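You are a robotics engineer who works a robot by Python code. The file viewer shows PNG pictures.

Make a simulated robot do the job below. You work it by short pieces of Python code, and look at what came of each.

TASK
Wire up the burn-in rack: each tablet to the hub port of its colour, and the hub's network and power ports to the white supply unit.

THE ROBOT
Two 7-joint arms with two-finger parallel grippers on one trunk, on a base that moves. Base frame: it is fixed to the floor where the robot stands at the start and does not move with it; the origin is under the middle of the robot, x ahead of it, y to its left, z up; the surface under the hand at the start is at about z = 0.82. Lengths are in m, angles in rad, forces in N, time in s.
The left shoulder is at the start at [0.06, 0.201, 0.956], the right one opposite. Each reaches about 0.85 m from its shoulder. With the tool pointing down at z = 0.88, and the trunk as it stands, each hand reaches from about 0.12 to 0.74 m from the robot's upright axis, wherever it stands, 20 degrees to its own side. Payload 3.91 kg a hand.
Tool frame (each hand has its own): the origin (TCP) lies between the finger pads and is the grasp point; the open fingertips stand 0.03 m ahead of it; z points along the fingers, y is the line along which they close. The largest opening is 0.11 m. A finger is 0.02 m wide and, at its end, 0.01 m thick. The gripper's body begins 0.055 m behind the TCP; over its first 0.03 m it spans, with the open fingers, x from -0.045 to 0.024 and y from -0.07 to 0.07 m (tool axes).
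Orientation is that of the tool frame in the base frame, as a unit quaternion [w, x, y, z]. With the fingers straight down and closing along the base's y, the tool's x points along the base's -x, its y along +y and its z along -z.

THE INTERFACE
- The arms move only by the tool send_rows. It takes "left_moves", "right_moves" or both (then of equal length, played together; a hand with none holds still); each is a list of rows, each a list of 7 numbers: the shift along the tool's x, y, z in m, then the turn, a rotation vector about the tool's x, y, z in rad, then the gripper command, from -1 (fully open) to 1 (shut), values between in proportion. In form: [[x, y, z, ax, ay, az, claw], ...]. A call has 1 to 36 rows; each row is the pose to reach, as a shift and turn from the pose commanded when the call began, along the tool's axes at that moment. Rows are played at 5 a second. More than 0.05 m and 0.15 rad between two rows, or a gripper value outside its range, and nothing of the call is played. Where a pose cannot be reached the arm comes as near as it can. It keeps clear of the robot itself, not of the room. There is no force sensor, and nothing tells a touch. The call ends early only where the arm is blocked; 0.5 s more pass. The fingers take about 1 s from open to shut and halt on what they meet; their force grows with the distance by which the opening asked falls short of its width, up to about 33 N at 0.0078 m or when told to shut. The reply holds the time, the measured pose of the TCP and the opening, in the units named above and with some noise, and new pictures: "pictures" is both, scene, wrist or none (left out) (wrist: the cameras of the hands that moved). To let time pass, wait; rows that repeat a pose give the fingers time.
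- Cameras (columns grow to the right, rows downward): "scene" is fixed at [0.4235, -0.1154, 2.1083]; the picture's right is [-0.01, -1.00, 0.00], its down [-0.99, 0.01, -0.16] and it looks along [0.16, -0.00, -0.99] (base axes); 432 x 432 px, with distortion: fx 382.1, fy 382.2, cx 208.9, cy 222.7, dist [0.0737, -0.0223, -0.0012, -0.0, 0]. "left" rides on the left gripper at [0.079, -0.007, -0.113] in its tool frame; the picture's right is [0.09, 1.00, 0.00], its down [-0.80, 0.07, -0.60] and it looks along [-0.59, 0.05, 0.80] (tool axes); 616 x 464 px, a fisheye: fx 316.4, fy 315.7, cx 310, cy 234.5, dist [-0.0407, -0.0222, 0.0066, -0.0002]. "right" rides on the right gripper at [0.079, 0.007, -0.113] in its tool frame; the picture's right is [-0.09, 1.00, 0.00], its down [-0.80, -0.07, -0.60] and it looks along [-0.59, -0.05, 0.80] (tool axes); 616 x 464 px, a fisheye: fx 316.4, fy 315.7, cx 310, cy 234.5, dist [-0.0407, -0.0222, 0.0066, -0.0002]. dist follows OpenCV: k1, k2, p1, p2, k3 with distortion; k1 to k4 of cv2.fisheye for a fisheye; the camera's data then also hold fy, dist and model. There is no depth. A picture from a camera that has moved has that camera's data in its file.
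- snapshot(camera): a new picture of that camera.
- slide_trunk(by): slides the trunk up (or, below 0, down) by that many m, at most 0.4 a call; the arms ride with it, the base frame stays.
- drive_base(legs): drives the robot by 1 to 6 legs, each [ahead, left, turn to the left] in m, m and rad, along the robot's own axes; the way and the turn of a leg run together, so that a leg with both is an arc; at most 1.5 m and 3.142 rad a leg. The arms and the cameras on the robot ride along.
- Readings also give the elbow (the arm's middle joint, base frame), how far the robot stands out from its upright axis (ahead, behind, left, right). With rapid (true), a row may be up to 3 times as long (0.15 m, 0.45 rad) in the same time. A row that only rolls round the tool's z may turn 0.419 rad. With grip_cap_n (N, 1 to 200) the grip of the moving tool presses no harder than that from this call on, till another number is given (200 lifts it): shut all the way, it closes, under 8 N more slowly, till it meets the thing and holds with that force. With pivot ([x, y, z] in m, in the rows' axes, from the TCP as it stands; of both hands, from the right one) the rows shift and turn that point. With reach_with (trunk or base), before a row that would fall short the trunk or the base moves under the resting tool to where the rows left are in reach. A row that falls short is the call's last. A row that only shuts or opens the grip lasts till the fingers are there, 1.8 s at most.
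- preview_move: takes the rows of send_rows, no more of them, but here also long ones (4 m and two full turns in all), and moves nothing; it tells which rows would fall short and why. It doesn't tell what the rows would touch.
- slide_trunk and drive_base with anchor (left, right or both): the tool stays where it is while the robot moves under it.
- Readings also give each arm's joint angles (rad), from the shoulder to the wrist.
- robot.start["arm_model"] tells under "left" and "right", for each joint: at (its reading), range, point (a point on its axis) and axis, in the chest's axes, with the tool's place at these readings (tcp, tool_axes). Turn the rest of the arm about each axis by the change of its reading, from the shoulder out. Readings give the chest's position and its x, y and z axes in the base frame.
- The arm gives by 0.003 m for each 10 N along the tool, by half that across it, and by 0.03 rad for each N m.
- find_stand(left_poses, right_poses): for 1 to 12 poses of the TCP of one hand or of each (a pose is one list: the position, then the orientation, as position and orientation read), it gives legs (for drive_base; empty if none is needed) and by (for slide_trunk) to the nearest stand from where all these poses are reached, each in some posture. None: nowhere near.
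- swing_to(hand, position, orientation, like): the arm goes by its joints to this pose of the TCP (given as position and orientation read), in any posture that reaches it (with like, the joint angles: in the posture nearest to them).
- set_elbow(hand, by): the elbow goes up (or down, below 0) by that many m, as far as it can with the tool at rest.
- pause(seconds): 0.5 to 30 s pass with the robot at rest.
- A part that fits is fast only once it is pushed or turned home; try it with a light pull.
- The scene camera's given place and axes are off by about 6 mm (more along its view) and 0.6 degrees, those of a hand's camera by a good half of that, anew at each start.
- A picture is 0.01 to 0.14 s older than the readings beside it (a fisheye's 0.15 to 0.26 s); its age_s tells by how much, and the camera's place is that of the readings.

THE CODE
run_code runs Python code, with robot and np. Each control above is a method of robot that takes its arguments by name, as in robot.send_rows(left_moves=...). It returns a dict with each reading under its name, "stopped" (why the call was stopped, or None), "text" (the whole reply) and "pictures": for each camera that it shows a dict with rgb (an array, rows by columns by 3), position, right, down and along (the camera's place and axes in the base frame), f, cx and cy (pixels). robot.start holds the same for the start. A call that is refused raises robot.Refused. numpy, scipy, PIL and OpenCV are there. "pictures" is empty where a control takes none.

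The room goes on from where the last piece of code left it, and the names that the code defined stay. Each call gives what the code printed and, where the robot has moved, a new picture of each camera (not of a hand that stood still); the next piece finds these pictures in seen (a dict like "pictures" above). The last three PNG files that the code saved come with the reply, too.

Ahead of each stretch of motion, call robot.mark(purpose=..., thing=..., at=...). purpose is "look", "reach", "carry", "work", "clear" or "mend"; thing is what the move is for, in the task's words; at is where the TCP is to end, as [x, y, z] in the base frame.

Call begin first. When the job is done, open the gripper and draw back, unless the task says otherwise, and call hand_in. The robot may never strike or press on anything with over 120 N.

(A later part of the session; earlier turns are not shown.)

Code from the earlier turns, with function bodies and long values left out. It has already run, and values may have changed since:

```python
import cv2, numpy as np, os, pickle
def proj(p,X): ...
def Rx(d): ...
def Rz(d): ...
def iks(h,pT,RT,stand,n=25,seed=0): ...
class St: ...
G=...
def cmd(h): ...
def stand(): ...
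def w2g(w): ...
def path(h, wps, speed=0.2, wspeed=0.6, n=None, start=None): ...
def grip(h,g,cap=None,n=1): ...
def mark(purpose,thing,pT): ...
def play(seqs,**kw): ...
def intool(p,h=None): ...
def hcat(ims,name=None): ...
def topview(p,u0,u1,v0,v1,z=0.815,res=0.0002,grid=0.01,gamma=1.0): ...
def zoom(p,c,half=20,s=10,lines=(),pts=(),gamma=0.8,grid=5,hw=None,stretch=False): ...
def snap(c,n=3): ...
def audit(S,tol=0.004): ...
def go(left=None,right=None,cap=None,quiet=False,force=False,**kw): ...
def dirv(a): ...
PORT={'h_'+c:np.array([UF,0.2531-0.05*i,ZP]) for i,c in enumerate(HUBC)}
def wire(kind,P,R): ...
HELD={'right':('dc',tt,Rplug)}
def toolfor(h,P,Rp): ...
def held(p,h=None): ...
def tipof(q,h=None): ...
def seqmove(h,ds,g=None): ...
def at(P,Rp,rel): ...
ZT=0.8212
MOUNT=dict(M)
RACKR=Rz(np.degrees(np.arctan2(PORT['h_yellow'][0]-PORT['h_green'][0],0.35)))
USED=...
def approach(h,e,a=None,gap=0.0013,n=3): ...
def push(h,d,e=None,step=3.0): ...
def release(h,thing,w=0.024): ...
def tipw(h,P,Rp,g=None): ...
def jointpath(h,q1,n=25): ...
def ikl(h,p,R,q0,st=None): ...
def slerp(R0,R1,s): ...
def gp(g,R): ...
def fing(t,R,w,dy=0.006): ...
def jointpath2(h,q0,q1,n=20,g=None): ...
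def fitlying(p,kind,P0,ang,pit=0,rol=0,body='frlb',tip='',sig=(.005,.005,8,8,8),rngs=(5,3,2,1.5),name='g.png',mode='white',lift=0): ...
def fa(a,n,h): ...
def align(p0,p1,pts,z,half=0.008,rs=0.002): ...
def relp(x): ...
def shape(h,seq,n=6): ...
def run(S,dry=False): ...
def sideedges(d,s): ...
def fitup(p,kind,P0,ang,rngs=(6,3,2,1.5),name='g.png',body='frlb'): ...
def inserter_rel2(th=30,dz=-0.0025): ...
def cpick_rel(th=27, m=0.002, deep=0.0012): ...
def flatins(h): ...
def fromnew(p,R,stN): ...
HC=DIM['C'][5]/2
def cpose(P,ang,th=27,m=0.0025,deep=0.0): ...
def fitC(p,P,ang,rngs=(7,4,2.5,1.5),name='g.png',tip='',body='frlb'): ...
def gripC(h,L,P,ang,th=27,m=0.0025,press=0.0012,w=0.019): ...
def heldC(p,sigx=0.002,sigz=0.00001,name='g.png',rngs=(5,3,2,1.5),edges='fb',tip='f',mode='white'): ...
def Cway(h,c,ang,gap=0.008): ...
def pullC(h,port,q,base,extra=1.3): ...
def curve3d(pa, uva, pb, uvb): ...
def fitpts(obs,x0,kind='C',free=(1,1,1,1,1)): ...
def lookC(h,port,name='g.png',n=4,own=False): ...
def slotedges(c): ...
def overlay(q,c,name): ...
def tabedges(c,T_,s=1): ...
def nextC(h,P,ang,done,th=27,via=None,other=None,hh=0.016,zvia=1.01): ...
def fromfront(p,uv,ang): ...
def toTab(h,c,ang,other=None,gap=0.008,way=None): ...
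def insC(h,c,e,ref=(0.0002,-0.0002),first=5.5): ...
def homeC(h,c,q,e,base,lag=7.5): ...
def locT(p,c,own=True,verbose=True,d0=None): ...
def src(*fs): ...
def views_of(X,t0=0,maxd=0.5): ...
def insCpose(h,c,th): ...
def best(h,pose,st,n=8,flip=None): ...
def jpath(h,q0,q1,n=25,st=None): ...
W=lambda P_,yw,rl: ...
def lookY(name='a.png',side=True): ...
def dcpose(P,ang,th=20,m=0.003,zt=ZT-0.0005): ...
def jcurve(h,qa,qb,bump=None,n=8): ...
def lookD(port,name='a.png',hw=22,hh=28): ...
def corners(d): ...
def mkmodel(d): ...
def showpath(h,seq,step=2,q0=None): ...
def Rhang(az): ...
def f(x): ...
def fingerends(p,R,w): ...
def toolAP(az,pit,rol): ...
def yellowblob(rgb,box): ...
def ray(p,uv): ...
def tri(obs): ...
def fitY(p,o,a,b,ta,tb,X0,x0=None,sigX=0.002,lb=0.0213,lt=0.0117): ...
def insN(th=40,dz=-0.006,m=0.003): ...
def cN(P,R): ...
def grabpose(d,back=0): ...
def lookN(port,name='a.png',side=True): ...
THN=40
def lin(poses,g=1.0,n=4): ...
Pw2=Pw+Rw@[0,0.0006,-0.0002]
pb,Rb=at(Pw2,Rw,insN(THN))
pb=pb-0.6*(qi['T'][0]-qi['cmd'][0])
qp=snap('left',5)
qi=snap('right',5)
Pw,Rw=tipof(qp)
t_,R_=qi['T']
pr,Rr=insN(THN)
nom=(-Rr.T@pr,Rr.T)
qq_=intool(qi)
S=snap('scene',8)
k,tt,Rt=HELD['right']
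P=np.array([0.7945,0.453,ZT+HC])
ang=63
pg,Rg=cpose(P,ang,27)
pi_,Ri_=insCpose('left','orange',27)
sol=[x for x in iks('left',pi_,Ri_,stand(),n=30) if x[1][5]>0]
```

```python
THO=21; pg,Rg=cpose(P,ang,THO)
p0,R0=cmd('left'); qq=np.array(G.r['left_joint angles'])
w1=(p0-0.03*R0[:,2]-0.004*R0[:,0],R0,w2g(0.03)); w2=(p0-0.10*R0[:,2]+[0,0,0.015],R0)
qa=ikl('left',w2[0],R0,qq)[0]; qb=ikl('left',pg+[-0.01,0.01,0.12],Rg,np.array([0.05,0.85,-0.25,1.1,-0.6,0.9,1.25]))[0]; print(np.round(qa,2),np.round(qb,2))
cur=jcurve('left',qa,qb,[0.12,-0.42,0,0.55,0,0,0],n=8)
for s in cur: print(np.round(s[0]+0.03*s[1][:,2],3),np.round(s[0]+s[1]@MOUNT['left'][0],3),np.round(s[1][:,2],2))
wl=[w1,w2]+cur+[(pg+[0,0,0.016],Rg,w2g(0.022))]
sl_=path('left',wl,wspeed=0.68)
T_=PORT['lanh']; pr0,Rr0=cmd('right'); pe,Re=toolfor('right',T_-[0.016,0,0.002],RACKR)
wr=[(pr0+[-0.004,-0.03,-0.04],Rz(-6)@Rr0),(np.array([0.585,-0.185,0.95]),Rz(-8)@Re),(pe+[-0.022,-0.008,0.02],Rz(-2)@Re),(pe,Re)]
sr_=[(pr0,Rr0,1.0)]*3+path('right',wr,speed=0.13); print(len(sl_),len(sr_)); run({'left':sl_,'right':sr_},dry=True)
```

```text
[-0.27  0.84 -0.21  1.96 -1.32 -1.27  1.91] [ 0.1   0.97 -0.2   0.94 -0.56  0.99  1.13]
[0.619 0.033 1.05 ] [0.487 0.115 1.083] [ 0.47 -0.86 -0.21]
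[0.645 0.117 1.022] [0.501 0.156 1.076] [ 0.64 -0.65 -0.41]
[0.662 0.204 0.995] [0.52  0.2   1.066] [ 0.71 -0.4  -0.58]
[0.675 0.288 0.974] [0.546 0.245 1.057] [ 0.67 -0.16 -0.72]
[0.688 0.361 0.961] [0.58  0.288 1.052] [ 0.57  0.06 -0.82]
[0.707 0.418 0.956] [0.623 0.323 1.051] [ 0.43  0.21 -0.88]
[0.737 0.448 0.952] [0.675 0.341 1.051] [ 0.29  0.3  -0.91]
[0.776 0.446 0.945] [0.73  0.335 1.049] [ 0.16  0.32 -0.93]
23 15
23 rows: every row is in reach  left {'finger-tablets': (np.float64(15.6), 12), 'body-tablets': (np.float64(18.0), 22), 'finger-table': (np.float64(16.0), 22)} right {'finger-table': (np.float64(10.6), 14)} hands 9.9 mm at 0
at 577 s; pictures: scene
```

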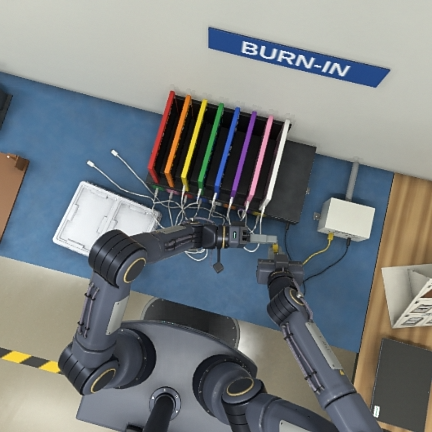

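```python
cur=jcurve('left',qa,qb,[0.12,-0.60,0,0.66,0,0,0],n=8)
for s in cur: print(np.round(s[0]+0.03*s[1][:,2],3))
wl=[w1,w2]+cur+[(pg+[0,0,0.016],Rg,w2g(0.022))]
if run({'left':path('left',wl,wspeed=0.68),'right':sr_},dry=True):
    HELD.pop('left'); mark('clear','network plug, handed to the right hand',w1[0]); play({'left':[(p0,R0,w2g(0.026))]})
    mark('carry','network plug to the LAN socket of the hub',toolfor('right',T_+[0.011,0,0],RACKR)[0])
    run({'left':path('left',wl,wspeed=0.68),'right':sr_})
    bias=np.zeros(3); q,e,a=lookN('lanh',side=False)
```

```text
[0.61  0.041 1.073]
[0.627 0.129 1.059]
[0.638 0.215 1.039]
[0.647 0.298 1.021]
[0.662 0.372 1.007]
[0.687 0.428 0.996]
[0.726 0.457 0.978]
[0.776 0.446 0.945]
23 rows: every row is in reach  left {'body-tablets': (np.float64(18.0), 22), 'finger-table': (np.float64(16.0), 22)} right {'finger-table': (np.float64(10.6), 14)} hands 9.9 mm at 0
  left {'body-tablets': (np.float64(18.0), 22), 'finger-table': (np.float64(16.0), 22)} right {'finger-table': (np.float64(10.6), 14)} hands 15.6 mm at 0
left t=584.2 p [0.781  0.4275 0.8697] err mm [-0.2  0.6  0.9] deg [-0.11 -0.12  0.07] w 0.0226 elb [0.48 0.34 1.23] q [ 0.16  1.15 -0.14  0.91 -0.66  0.86  1.25]
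right t=584.2 p [ 0.6439 -0.1505  0.8601] err mm [-0.6 -0.1 -1.1] deg [-0.47  0.18 -0.15] w 0.0129 elb [ 0.41 -0.38  1.2 ] q [ 0.65  1.09  0.72  2.01 -2.45  0.88  1.74]
  pic 330 tip-port [-15.89  -0.7   -3.46] deg [-0.45  0.16 -0.11] tool-cmd [ 0.2 -0.5 -1.3] read [-0.6 -0.7 -0.3] pts 0
at 584 s; pictures: scene, right, left, a.png
```

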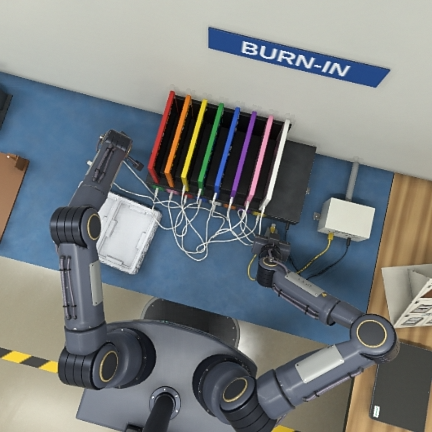

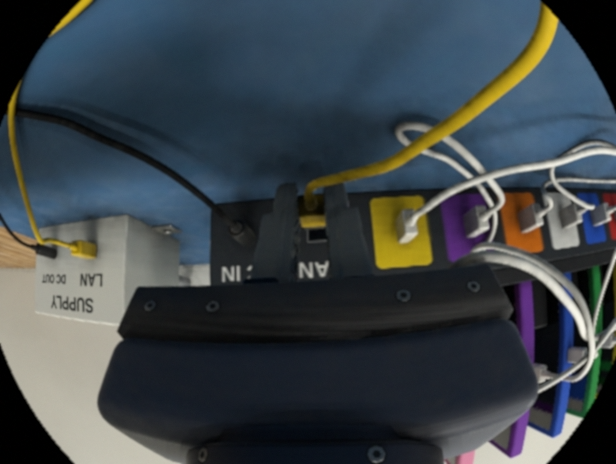

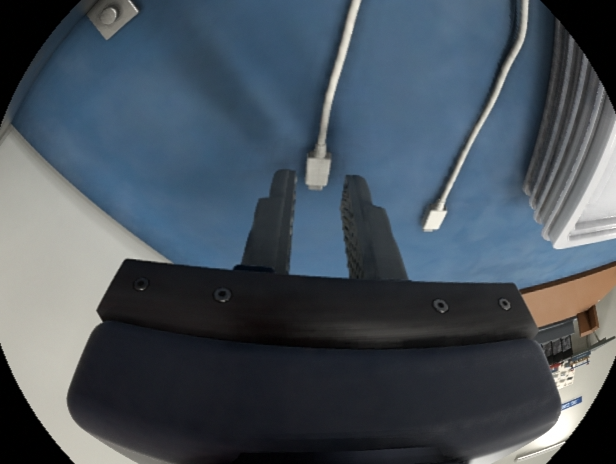

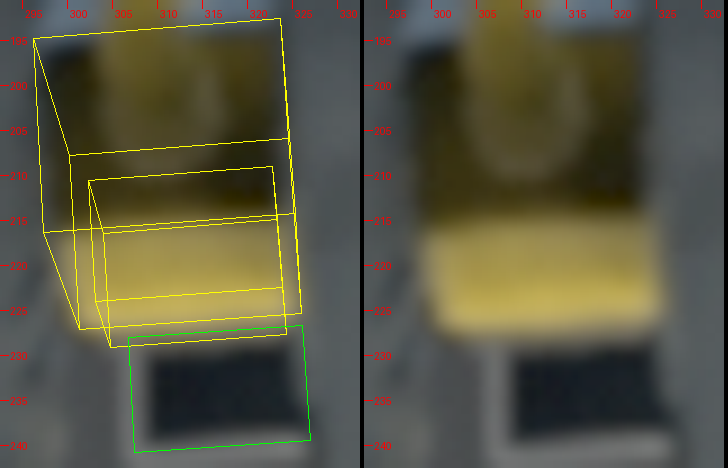

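```python
bias=np.array([0,-0.0004,0.0003])
mark('work','network plug into the LAN socket of the hub',toolfor('right',T_+[0.011,0,0],RACKR)[0])
approach('right',e+bias,None,gap=0.003,n=4); q,e,a=lookN('lanh',side=False)
```

```text
pic 331 tip-port [-5.22 -0.53 -0.39] deg [-0.55  0.24 -0.13] tool-cmd [-2.  -1.  -1.7] read [-0.3 -0.4 -0.8] pts 0
at 585 s; pictures: scene, right, a.png
```

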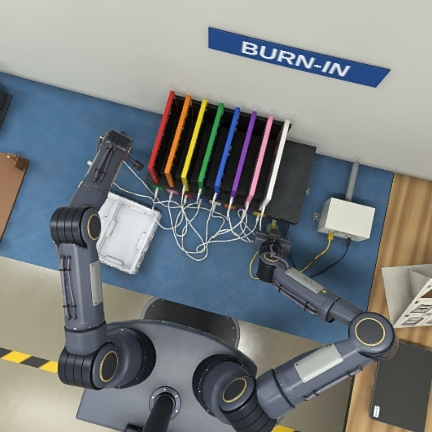

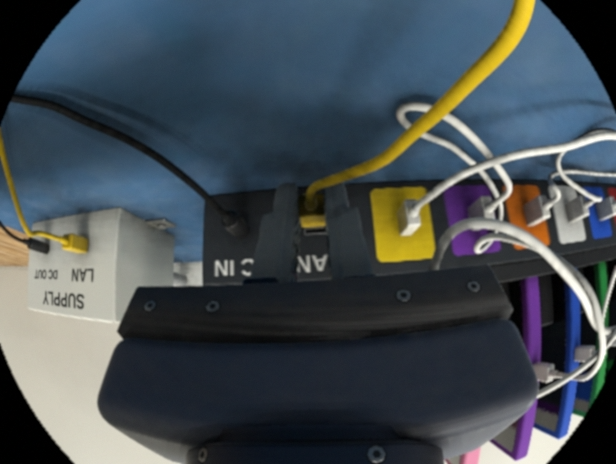

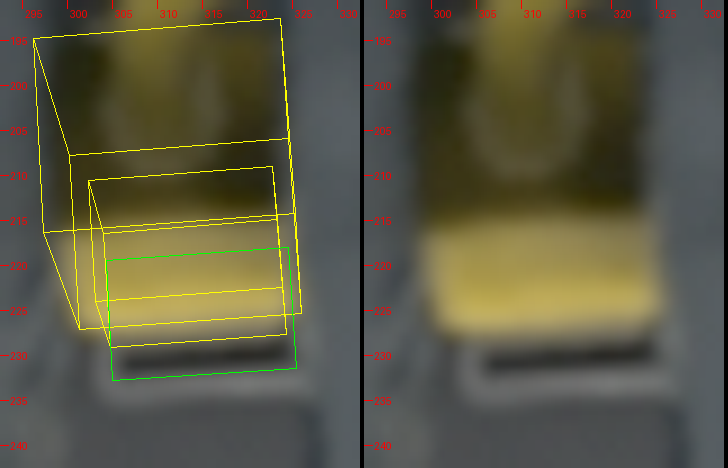

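```python
base=-1.0
push('right',4.5+7.5,np.array([0,-0.0004,-0.0001]),step=2.5); q,e,a=lookN('lanh',side=False)
if e[0]>0.003:
    lagnow=base-((q['T'][0]-cmd('right')[0])@RACKR)[0]*1e3
    push('right',12.3-e[0]*1e3+8.0-lagnow,step=2.5); q,e,a=lookN('lanh','b.png',side=False)
```

```text
pic 332 tip-port [ 6.44 -0.02  0.01] deg [-0.32  0.16  0.06] tool-cmd [-2.4 -1.1 -1.4] read [-1.2 -0.2 -0.6] pts 0
  pic 333 tip-port [12.44  0.05  0.02] deg [-0.32  0.63 -0.04] tool-cmd [-8.7 -1.  -1.1] read [-9.4 -1.1 -1.1] pts 0
at 588 s; pictures: scene, right, a.png, b.png
```

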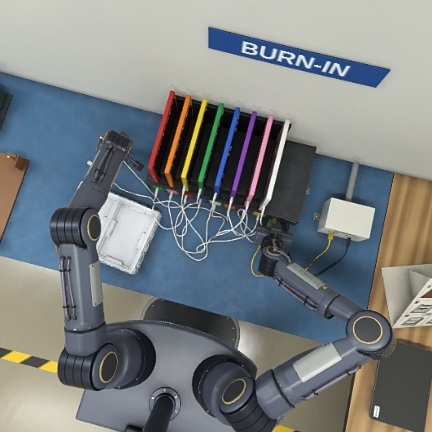

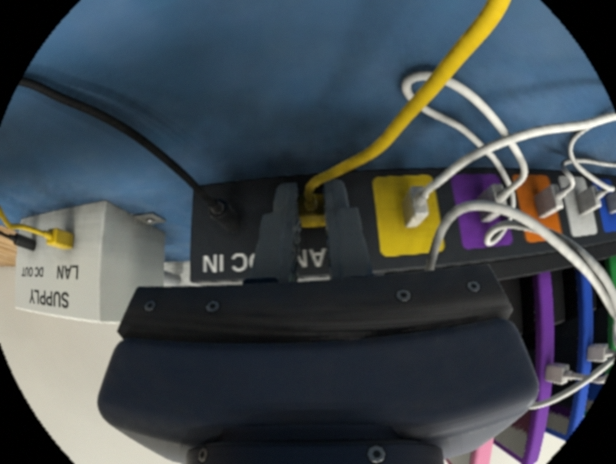

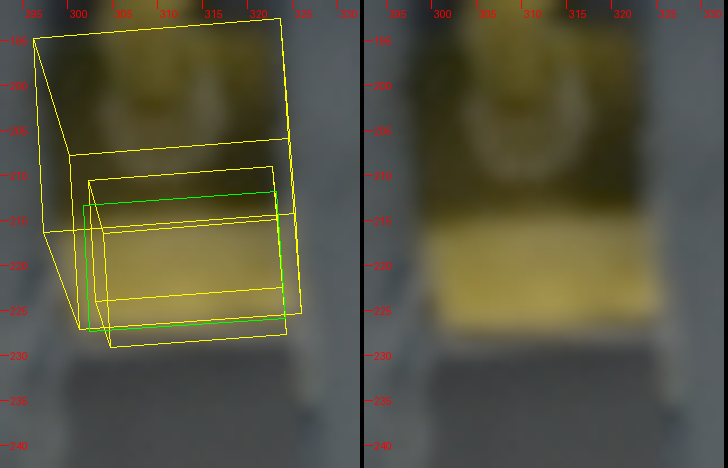

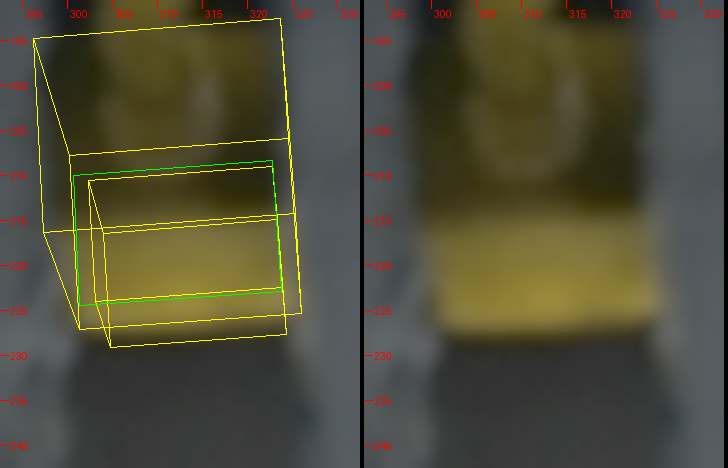

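```python
lag=((q['T'][0]-cmd('right')[0])@RACKR)[0]*1e3-base
seqmove('right',[RACKR@[x,0,0] for x in np.linspace(0,lag-2.2,4)[1:]]); q,e,a=lookN('lanh',side=False)
L=snap('left',5); P0=P.copy(); P,ang=fitC(L,P,ang,name=None); print(P,ang,(P-P0)@dirv(ang))
Pr,angr=fitC(L,np.array([0.7355,0.521,ZT+HC]),68,name=None); print(Pr,angr)
hcat([zoom(L,proj(L,P-0.014*dirv(ang))[0],34,8,hw=30,lines=wire('C',P,Rz(ang)@Rx(90)),grid=10),zoom(L,proj(L,Pr-0.014*dirv(angr))[0],34,8,hw=30,lines=wire('C',Pr,Rz(angr)@Rx(90)),grid=10)],'b.png')
```

```text
pic 334 tip-port [12.56  0.02  0.12] deg [-0.41 -0.06 -0.01] tool-cmd [ 1.1 -1.  -1.5] read [ 0.2 -1.  -0.7] pts 0
fit [ 0.7957  0.4538  0.8244 62.6843] sd [0.0002 0.0002 0.     0.73  ] n 20 edge res {'0.0': -0.16, '0.1': -0.23, '0.2': -0.13, '0.3': -0.09}
[0.7957 0.4538 0.8244] 62.68427487121653 0.0012650312334910648
fit [ 0.7365  0.5208  0.8244 67.0962] sd [0.0004 0.0002 0.     1.1552] n 18 edge res {'0.0': -0.17, '0.1': -0.41, '0.2': -0.46, '0.3': -0.11}
[0.7365 0.5208 0.8244] 67.09618328937324
at 589 s; pictures: scene, a.png, b.png
```

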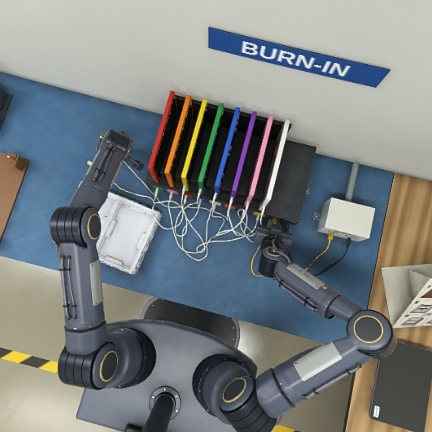

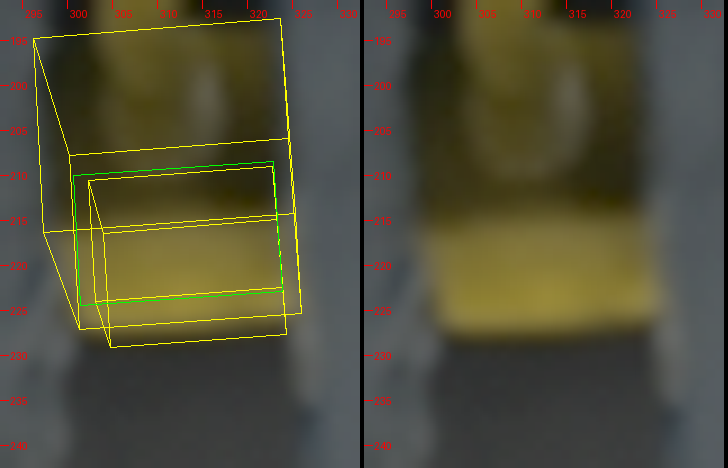

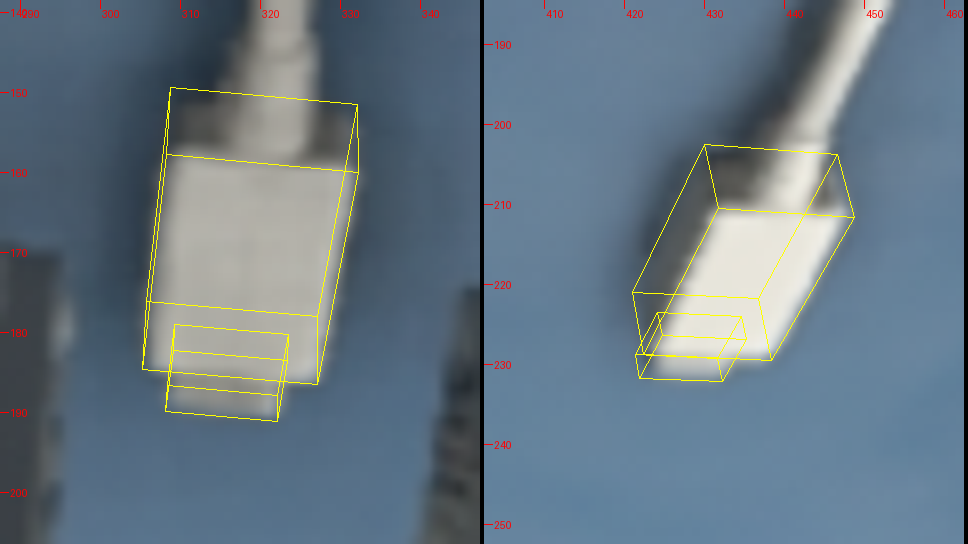

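```python
USED.add('lanh')
print(G.card_park[0],np.round(G.card_park[1],2),G.card_home[0],np.round(G.card_home[1],2))
p0,R0=cmd('right'); pz,Rzz=np.array([0.55,-0.34,1.13]),slerp(R0,G.card_park[1],0.5)
wr=[(p0-0.045*R0[:,2],R0),(np.array([0.60,-0.19,0.99]),Rz(-8)@R0),(pz,Rzz,w2g(0.03))]
sr_=path('right',wr); showpath('right',sr_); run({'right':sr_},dry=True)
sol=iks('right',*G.card_park,(0.117,-0.14,0,1.114),n=20)
for x in sol[:10]: print(round(x[0],2),np.round(x[1],2),np.round(x[2],2))
```

```text
[ 0.67   -0.745   1.0733] [[-0.54  0.8  -0.25]
 [ 0.72  0.29 -0.62]
 [-0.43 -0.52 -0.74]] [ 0.548  -0.167   1.0733] [[-0.26  0.85 -0.45]
 [ 0.87  0.   -0.5 ]
 [-0.43 -0.52 -0.74]]
[ 0.663 -0.149  0.873] [ 0.62  1.07  0.73  1.95 -2.37  0.84  1.68] 0.0 0.49 [ 0.42 -0.38  1.21]
[ 0.626 -0.156  0.93 ] [ 0.65  0.88  0.81  2.12 -2.24  0.89  1.72] 0.0002 0.53 [ 0.38 -0.38  1.26]
[ 0.597 -0.194  0.996] [ 0.74  0.6   0.92  2.2  -1.96  0.83  1.66] 0.0001 0.45 [ 0.32 -0.38  1.33]
[ 0.575 -0.241  1.054] [ 0.79  0.35  0.98  2.14 -1.51  0.87  1.41] 0.0 0.51 [ 0.26 -0.35  1.38]
[ 0.557 -0.303  1.106] [ 0.9   0.19  1.    2.01 -1.21  0.99  1.14] 0.0001 0.64 [ 0.22 -0.32  1.41]
[ 0.55 -0.34  1.13] [ 0.94  0.15  0.98  1.92 -1.13  1.09  1.04] 0.0 0.74 [ 0.21 -0.32  1.41]
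11 rows: every row is in reach  right {'finger-hub': (np.float64(11.2), 0)}
0.56 [ 0.1   1.15 -1.26  0.6   0.09  1.34  0.48] [ 0.48 -0.42  1.24]
0.56 [ 0.23  1.   -0.55  0.59 -0.59  1.39  0.68] [ 0.45 -0.46  1.26]
0.56 [ 0.09  1.16 -1.33  0.59  0.16  1.34  0.46] [ 0.48 -0.41  1.23]
0.56 [ 0.26  0.98 -0.42  0.59 -0.71  1.41  0.71] [ 0.45 -0.47  1.27]
0.56 [ 0.17  1.03 -0.78  0.59 -0.39  1.36  0.62] [ 0.46 -0.45  1.26]
0.56 [ 0.13  1.09 -1.02  0.59 -0.15  1.34  0.55] [ 0.47 -0.43  1.25]
0.56 [ 0.21  1.01 -0.62  0.59 -0.53  1.38  0.66] [ 0.46 -0.46  1.26]
0.56 [ 0.13  1.08 -0.99  0.59 -0.18  1.34  0.56] [ 0.47 -0.43  1.25]
0.55 [ 0.33  0.97 -0.2   0.59 -0.9   1.45  0.75] [ 0.44 -0.49  1.26]
0.5 [ 0.4   0.96  0.04  0.59 -1.1   1.51  0.78] [ 0.43 -0.51  1.26]
at 589 s; pictures: scene
```

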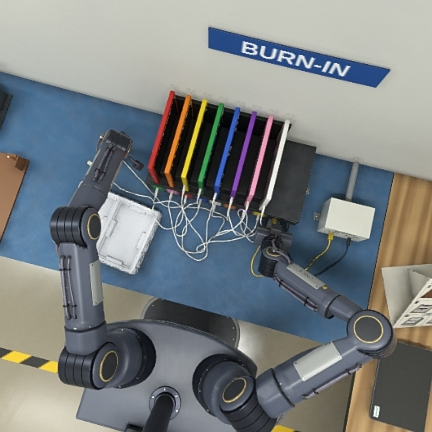

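```python
pz=np.array([0.55,-0.33,1.16]); wr[-1]=(pz,Rzz,w2g(0.03))
release('right','network plug in the hub',0.024)
run({'right':path('right',wr)})
h='left'; L=snap('left',5); P,ang=fitC(L,P,ang,name=None)
mark('reach','USB-C plug of the cable from the orange hub port',cpose(P,ang,THO)[0])
rel=gripC(h,L,P,ang,THO,press=0.0015); p=snap(h,5); print(p['w']); print(heldC(p))
```

```text
right {'finger-hub': (np.float64(11.5), 0)}
right t=592.6 p [ 0.5481 -0.3304  1.1574] err mm [-1.9 -0.4 -2.6] deg [0.   0.17 0.29] w 0.0299 elb [ 0.19 -0.3   1.42] q [ 0.91  0.09  0.98  1.87 -1.04  1.13  0.96]
fit [ 0.7954  0.4542  0.8244 64.1493] sd [0.0003 0.0002 0.     0.8939] n 20 edge res {'0.0': -0.23, '0.1': -0.25, '0.2': -0.18, '0.3': -0.11}
left t=594.4 p [0.7826 0.428  0.8516] err mm [-0.1 -0.1  1. ] deg [ 0.01  0.04 -0.15] w 0.0110 elb [0.49 0.34 1.21] q [ 0.18  1.2  -0.13  0.87 -0.68  0.86  1.28]
0.011
fit [0.002 0.   ] sd [0.0001 0.    ] n 14 edge res {'0.0': 0.22, '0.1': 0.13, '0.2': -0.07}
[0.002 0.   ]
at 594 s; pictures: scene, right, left, g.png
```

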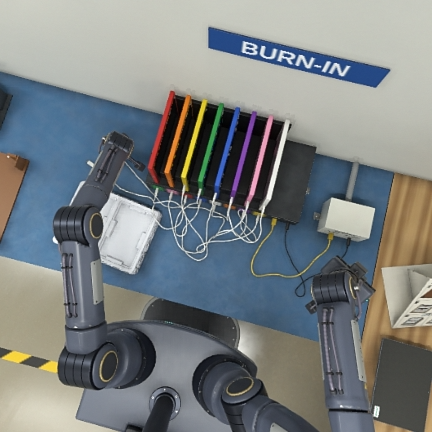

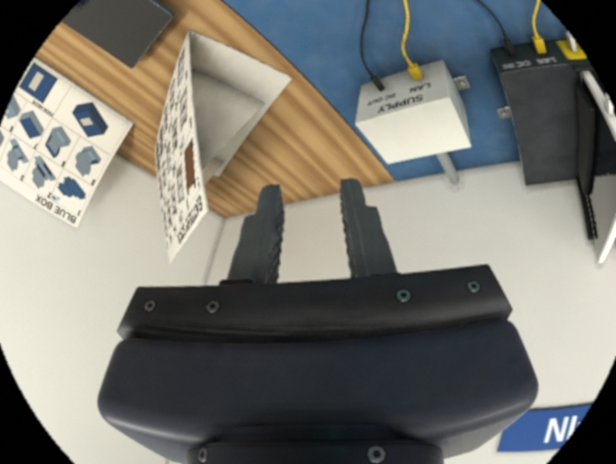

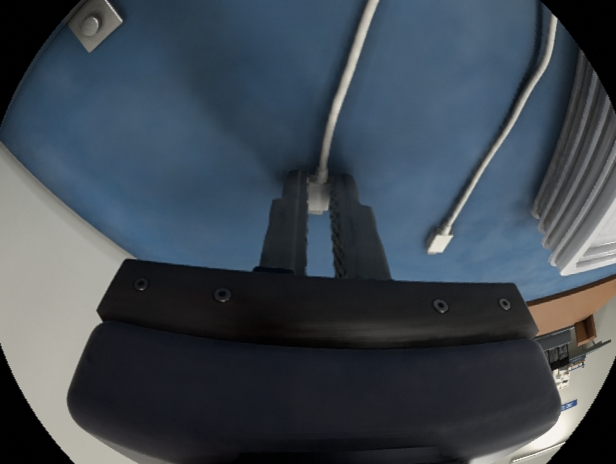

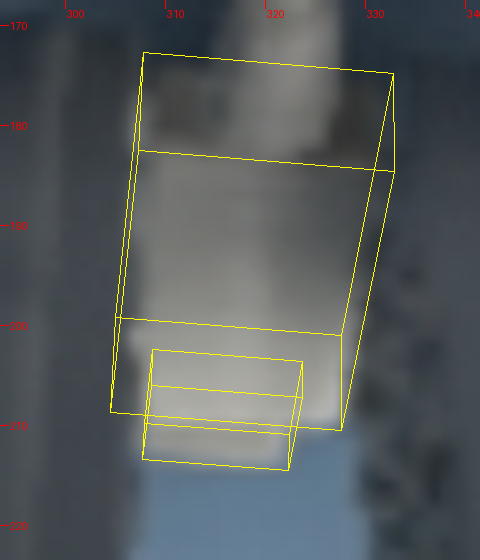

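```python
T_=PORT['t_orange']; p0,R0=cmd(h); t0=p0+R0@HELD[h][1]
W=lambda P_,yw,rl:tipw(h,np.array(P_),Rz(yw)@Rx(rl))
way=[W(t0+[-0.015,-0.005,0.05],ang*0.9,84),W([0.70,0.39,0.945],ang*0.55,55),W([0.645,0.285,0.985],ang*0.22,22),W(T_+[-0.045,0.005,0.012],2,3),tipw(h,T_-[0.008,0,0],RACKR)]
Sx={h:shape(h,path(h,way,speed=0.2,wspeed=0.68),3)}; showpath(h,Sx[h]); run(Sx,dry=True)
```

```text
[0.781 0.428 0.855] [ 0.19  1.19 -0.13  0.88 -0.68  0.85  1.27] 0.0002 0.85 [0.49 0.34 1.21]
[0.765 0.426 0.89 ] [ 0.2   1.02 -0.1   1.11 -0.69  0.7   1.23] 0.0 1.04 [0.46 0.36 1.26]
[0.727 0.417 0.932] [ 0.33  0.78  0.04  1.43 -0.67  0.45  1.07] 0.0001 1.22 [0.4  0.4  1.32]
[0.685 0.397 0.958] [ 0.67  0.64  0.37  1.68 -0.56  0.28  0.76] 0.0002 0.97 [0.33 0.45 1.33]
[0.651 0.372 0.976] [ 1.12  0.7   0.87  1.81 -0.44  0.28  0.42] 0.0 0.84 [0.27 0.51 1.29]
[0.623 0.341 0.989] [ 1.38  0.91  1.18  1.87 -0.38  0.39  0.2 ] 0.0002 0.79 [0.23 0.56 1.22]
[0.61  0.303 0.994] [ 1.44  1.15  1.31  1.87 -0.35  0.52  0.06] 0.0001 0.79 [0.22 0.58 1.14]
[0.619 0.257 0.987] [ 1.37  1.4   1.34  1.77 -0.31  0.65 -0.04] 0.0001 0.66 [0.24 0.57 1.06]
[0.65  0.235 0.971] [ 1.25  1.57  1.35  1.58 -0.28  0.8  -0.12] 0.0001 0.49 [0.29 0.54 1.01]
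[0.667 0.233 0.965] [ 1.19  1.61  1.36  1.48 -0.27  0.85 -0.13] 0.0 0.45 [0.3  0.53 1.  ]
19 rows: every row is in reach  left {'finger-table': (np.float64(2.0), 0), 'body-tablets': (np.float64(19.0), 0), 'finger-tablets': (np.float64(17.4), 18)}
at 594 s; pictures: scene
```

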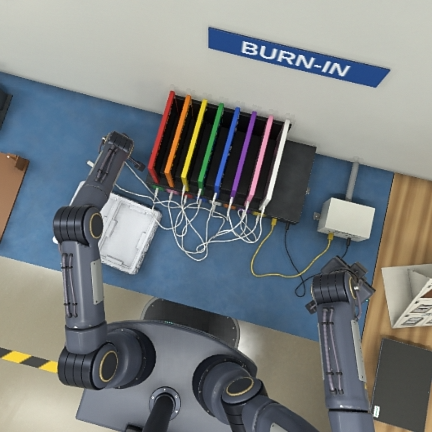

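```python
q,e,a=toTab(h,'orange',ang,way=way)
```

```text
left {'finger-table': (np.float64(2.0), 0), 'body-tablets': (np.float64(19.0), 0), 'finger-tablets': (np.float64(17.4), 18)}
left t=598.6 p [0.6682 0.2338 0.9655] err mm [0.8 0.7 0.3] deg [ 0.1  -0.05 -0.14] w 0.0110 elb [0.3  0.53 1.  ] q [ 1.18  1.6   1.35  1.48 -0.25  0.85 -0.14]
  pic 338 tip-port mm [-9.78 -0.88  0.37] deg [ 0.23 -0.   -0.12] tool-cmd [-1.7 -0.8  0.5]
at 599 s; pictures: scene, left, a.png
```

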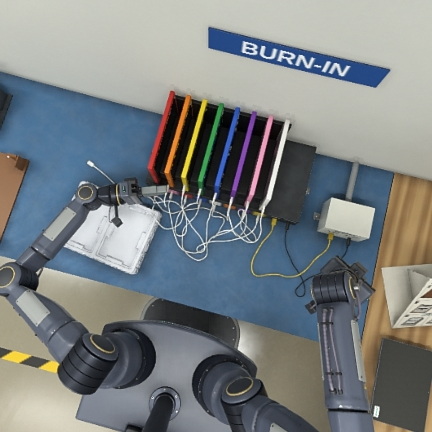

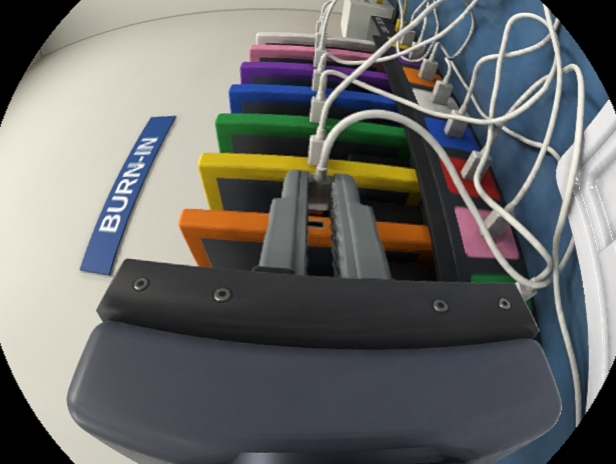

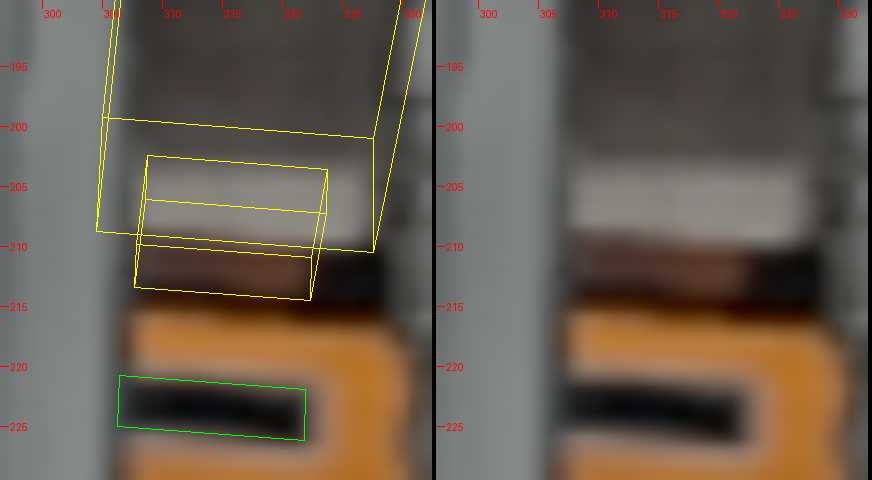

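```python
q,e,base=insC(h,'orange',e)
if e[0]>0.001:
    q,e,ok=homeC(h,'orange',q,e,base); print(ok)
```

```text
pic 339 tip-port mm [-1.94 -0.38 -0.12] deg [ 0.17  0.14 -0.07] tool-cmd [-1.7 -1.5  0.6]
  pic 340 tip-port mm [ 2.21 -0.13 -0.71] deg [ 0.13  0.06 -0.64] tool-cmd [-4.7 -1.5  0. ]
  pic 341 tip-port mm [ 7.21 -0.21 -0.49] deg [ 0.09  0.05 -1.13] tool-cmd [-8.2 -1.3  0.2]
  pic 342 tip-port mm [ 7.2  -0.23 -0.5 ] deg [ 0.26  0.24 -0.59] tool-cmd [-0.7 -1.6  0.4]
True
at 603 s; pictures: scene, left, a.png, b.png, c.png
```

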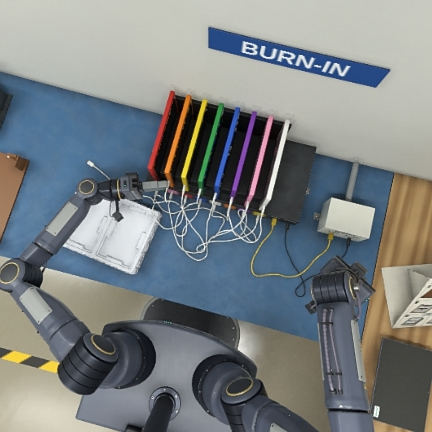

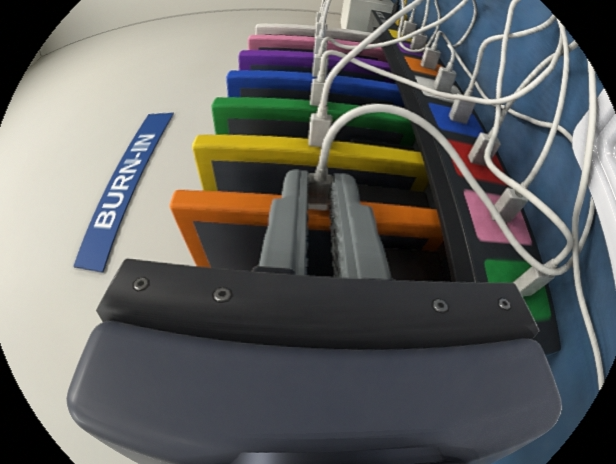

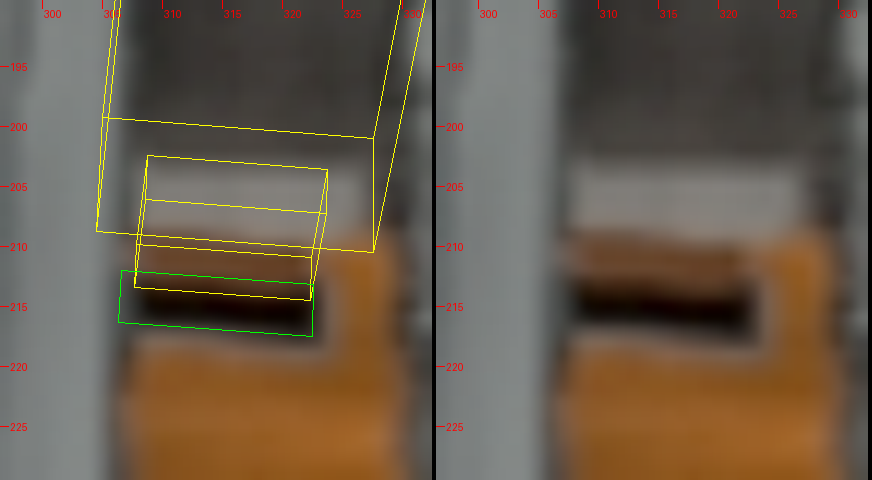

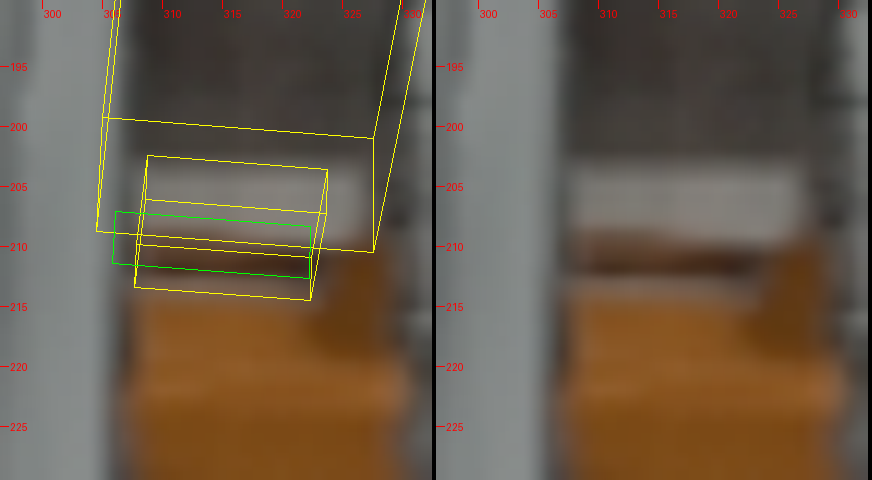

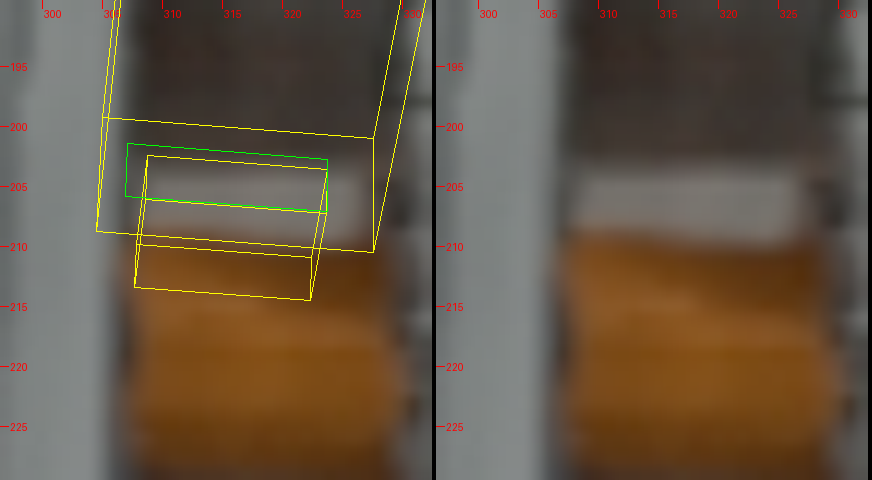

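```python
USED.add('t_orange'); THR=24
P,ang=Pr.copy(),angr; pg,Rg=cpose(P,ang,THR); p0,R0=cmd(h)
via=[(np.array([0.655,0.34,0.985]),slerp(R0,Rg,0.35)),(pg+[-0.015,-0.015,0.085],slerp(R0,Rg,0.88))]
w=[(p0-0.035*R0[:,2]+[-0.006,0,0],R0)]
sx=path(h,w+via+[(pg+[0,0,0.016],Rg,w2g(0.022))],wspeed=0.68); showpath(h,sx,3)
if run({h:sx},dry=True):
    L,P,ang=nextC(h,P,ang,'orange',th=THR,via=via); print(P,ang)
```

```text
[0.676 0.246 0.965] [ 1.18  1.6   1.37  1.42 -0.26  0.9  -0.13] 0.0 0.46 [0.31 0.53 1.  ]
[0.658 0.303 0.973] [ 1.3   1.35  1.31  1.56 -0.31  0.76  0.05] 0.0001 0.7 [0.27 0.56 1.07]
[0.655 0.343 0.985] [ 1.26  0.97  1.15  1.68 -0.37  0.56  0.36] 0.0001 0.97 [0.26 0.56 1.2 ]
[0.67  0.403 0.976] [ 1.01  0.72  0.79  1.61 -0.49  0.53  0.69] 0.0 1.04 [0.29 0.5  1.29]
[0.699 0.461 0.952] [ 0.62  0.72  0.35  1.41 -0.75  0.63  1.08] 0.0001 1.24 [0.36 0.45 1.31]
[0.722 0.491 0.882] [ 0.38  0.97  0.05  1.17 -0.97  0.77  1.42] 0.0002 1.09 [0.44 0.4  1.26]
[0.725 0.493 0.869] [ 0.36  1.02  0.03  1.13 -0.98  0.79  1.45] 0.0 1.04 [0.45 0.4  1.25]
17 rows: every row is in reach  left {'finger-tablets': (np.float64(8.6), 0), 'finger-table': (np.float64(16.0), 16)}
clear:  left {'finger-tablets': (np.float64(8.6), 0), 'finger-table': (np.float64(16.0), 16)}
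left t=607.3 p [0.7228 0.4915 0.8696] err mm [-1.8 -1.2  0.9] deg [-0.22 -0.15 -0.04] w 0.0223 elb [0.44 0.4  1.25] q [ 0.36  1.    0.03  1.16 -0.99  0.78  1.46]
fit [ 0.7347  0.523   0.8244 69.822 ] sd [0.0003 0.0002 0.     1.1676] n 20 edge res {'0.0': -0.29, '0.1': -0.39, '0.2': -0.36, '0.3': -0.21}
[0.7347 0.523  0.8244] 69.82199533691828
at 607 s; pictures: scene, left, a.png
```

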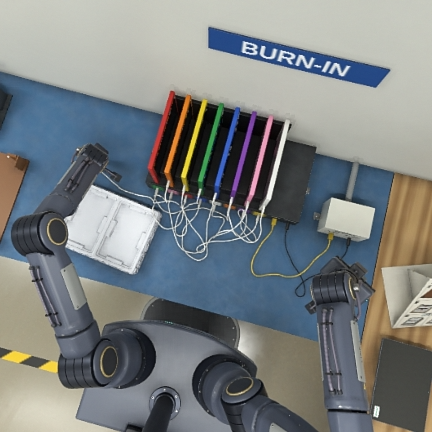

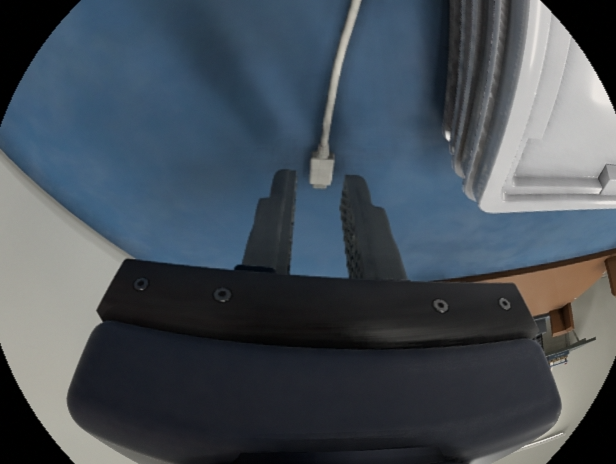

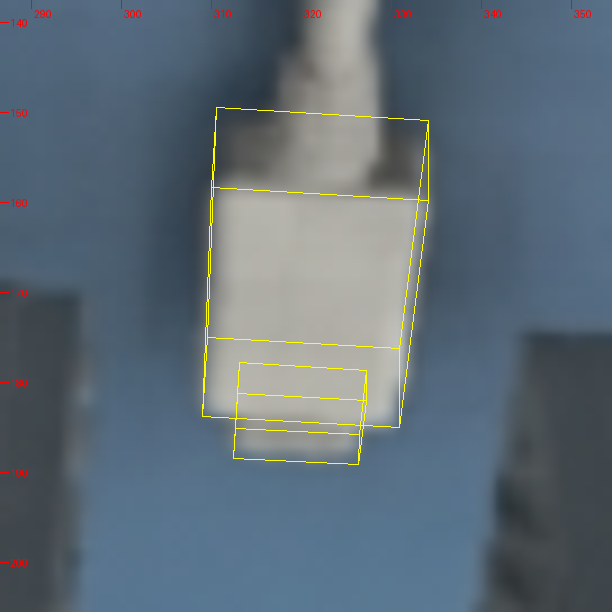

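```python
rel=gripC(h,L,P,ang,THR,press=0.0015); p=snap(h,5); print(p['w']); print(heldC(p))
T_=PORT['t_red']; p0,R0=cmd(h); t0=p0+R0@HELD[h][1]
way=[W(t0+[-0.01,-0.012,0.055],ang*0.92,86),W([0.675,0.43,0.955],ang*0.55,55),W([0.645,0.325,0.99],ang*0.22,22),W(T_+[-0.045,0.005,0.012],2,3),tipw(h,T_-[0.008,0,0],RACKR)]
Sx={h:shape(h,path(h,way,speed=0.2,wspeed=0.68),3)}; showpath(h,Sx[h],3); run(Sx,dry=True)
```

```text
left t=609.0 p [0.725  0.4928 0.8524] err mm [-0.1 -2.   1.6] deg [-0.07  0.08  0.18] w 0.0113 elb [0.45 0.39 1.23] q [ 0.35  1.06  0.01  1.11 -0.98  0.79  1.5 ]
0.0113
fit [ 0.0019 -0.    ] sd [0.0001 0.    ] n 15 edge res {'0.0': 0.14, '0.1': -0.13, '0.2': -0.08}
[ 0.0019 -0.    ]
[0.724 0.494 0.855] [ 0.36  1.05  0.01  1.11 -0.98  0.78  1.49] 0.0001 1.01 [0.45 0.39 1.24]
[0.703 0.479 0.916] [ 0.41  0.81  0.07  1.39 -0.99  0.62  1.42] 0.0001 1.25 [0.4  0.41 1.3 ]
[0.66  0.445 0.963] [ 0.73  0.58  0.38  1.72 -0.86  0.29  1.09] 0.0001 0.93 [0.31 0.45 1.34]
[0.628 0.404 0.986] [ 1.35  0.74  1.07  1.86 -0.65  0.29  0.56] 0.0 0.8 [0.22 0.53 1.27]
[0.61  0.358 0.999] [ 1.55  1.13  1.4   1.86 -0.57  0.52  0.27] 0.0001 0.71 [0.18 0.58 1.14]
[0.618 0.303 0.988] [ 1.45  1.49  1.47  1.72 -0.47  0.76  0.07] 0.0001 0.57 [0.22 0.56 1.03]
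[0.662 0.283 0.967] [ 1.28  1.66  1.48  1.46 -0.41  0.94 -0.03] 0.0001 0.4 [0.27 0.53 0.98]
[0.666 0.283 0.965] [ 1.27  1.66  1.49  1.43 -0.4   0.95 -0.04] 0.0 0.4 [0.28 0.53 0.97]
20 rows: every row is in reach  left {'finger-table': (np.float64(2.4), 0), 'finger-tablets': (np.float64(17.4), 19)}
at 609 s; pictures: scene, left, g.png
```

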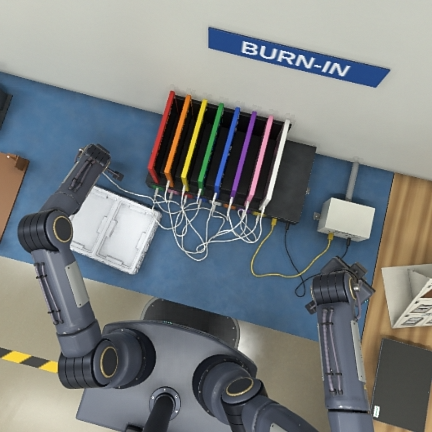

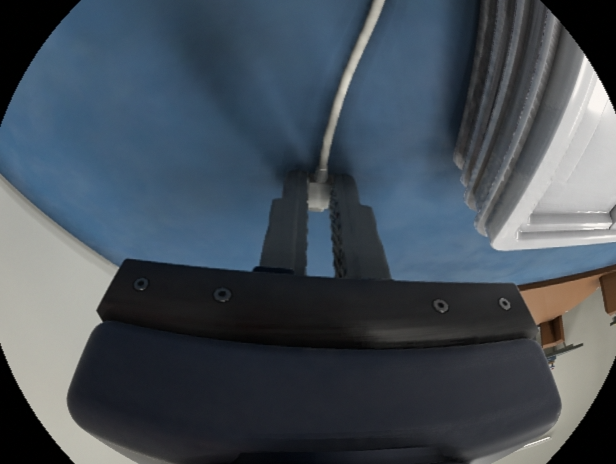

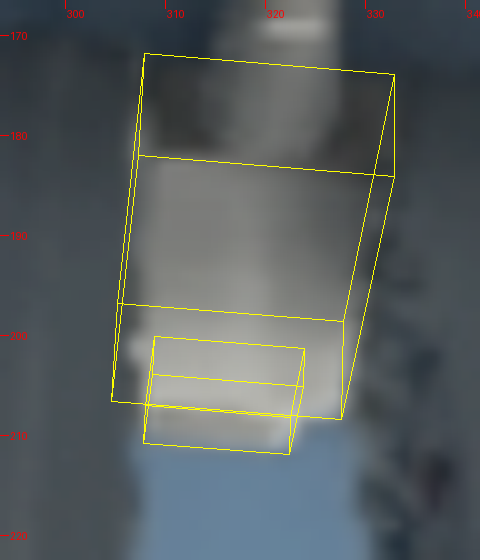

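```python
q,e,a=toTab(h,'red',ang,way=way)
```

```text
left {'finger-table': (np.float64(2.4), 0), 'finger-tablets': (np.float64(17.4), 19)}
left t=613.3 p [0.6655 0.2837 0.9663] err mm [-0.7  0.7  1.1] deg [-0.15 -0.06 -0.14] w 0.0113 elb [0.28 0.53 0.97] q [ 1.27  1.66  1.49  1.44 -0.4   0.96 -0.03]
  pic 345 tip-port mm [-10.96  -0.27   1.09] deg [ 0.19 -0.18 -0.22] tool-cmd [-2.9 -0.2  1.1]
at 613 s; pictures: scene, left, a.png
```

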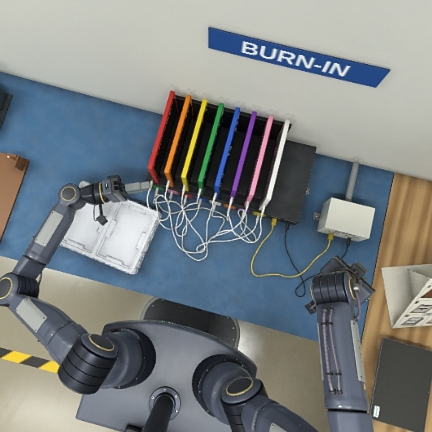

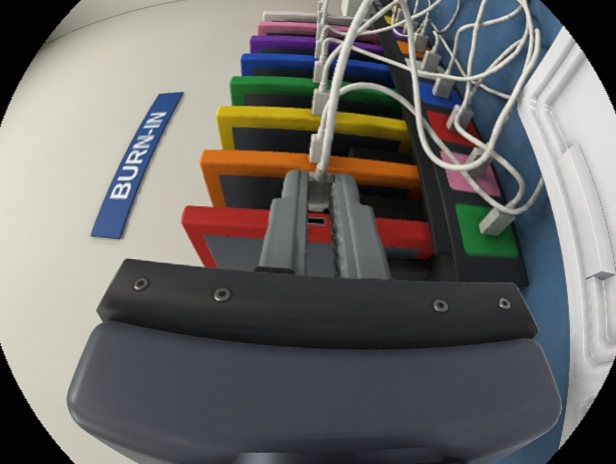

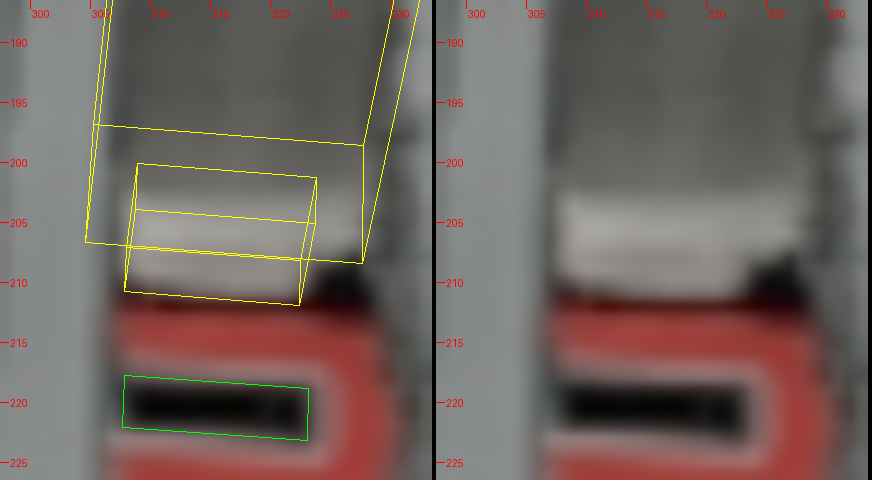

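```python
q,e,base=insC(h,'red',e)
if e[0]>0.001:
    q,e,ok=homeC(h,'red',q,e,base); print(ok)
```

```text
pic 346 tip-port mm [-1.05 -0.87 -0.27] deg [-0.11 -0.08 -0.31] tool-cmd [-1.9 -1.2  0.9]
  pic 347 tip-port mm [-0.09 -0.45 -0.19] deg [-0.11 -0.02 -0.36] tool-cmd [-0.9 -1.8  1. ]
  pic 348 tip-port mm [ 3.04 -0.62 -0.53] deg [ 0.74 -0.   -0.53] tool-cmd [-3.2 -2.5  1.1]
  pic 349 tip-port mm [ 8.13 -0.58 -0.81] deg [ 0.31 -0.28 -0.8 ] tool-cmd [-6.6 -2.4  0.4]
  pic 350 tip-port mm [ 7.83 -0.54 -0.77] deg [ 0.15 -0.3  -0.3 ] tool-cmd [-0.1 -2.6  0.4]
True
at 618 s; pictures: scene, left, a.png, b.png, c.png
```

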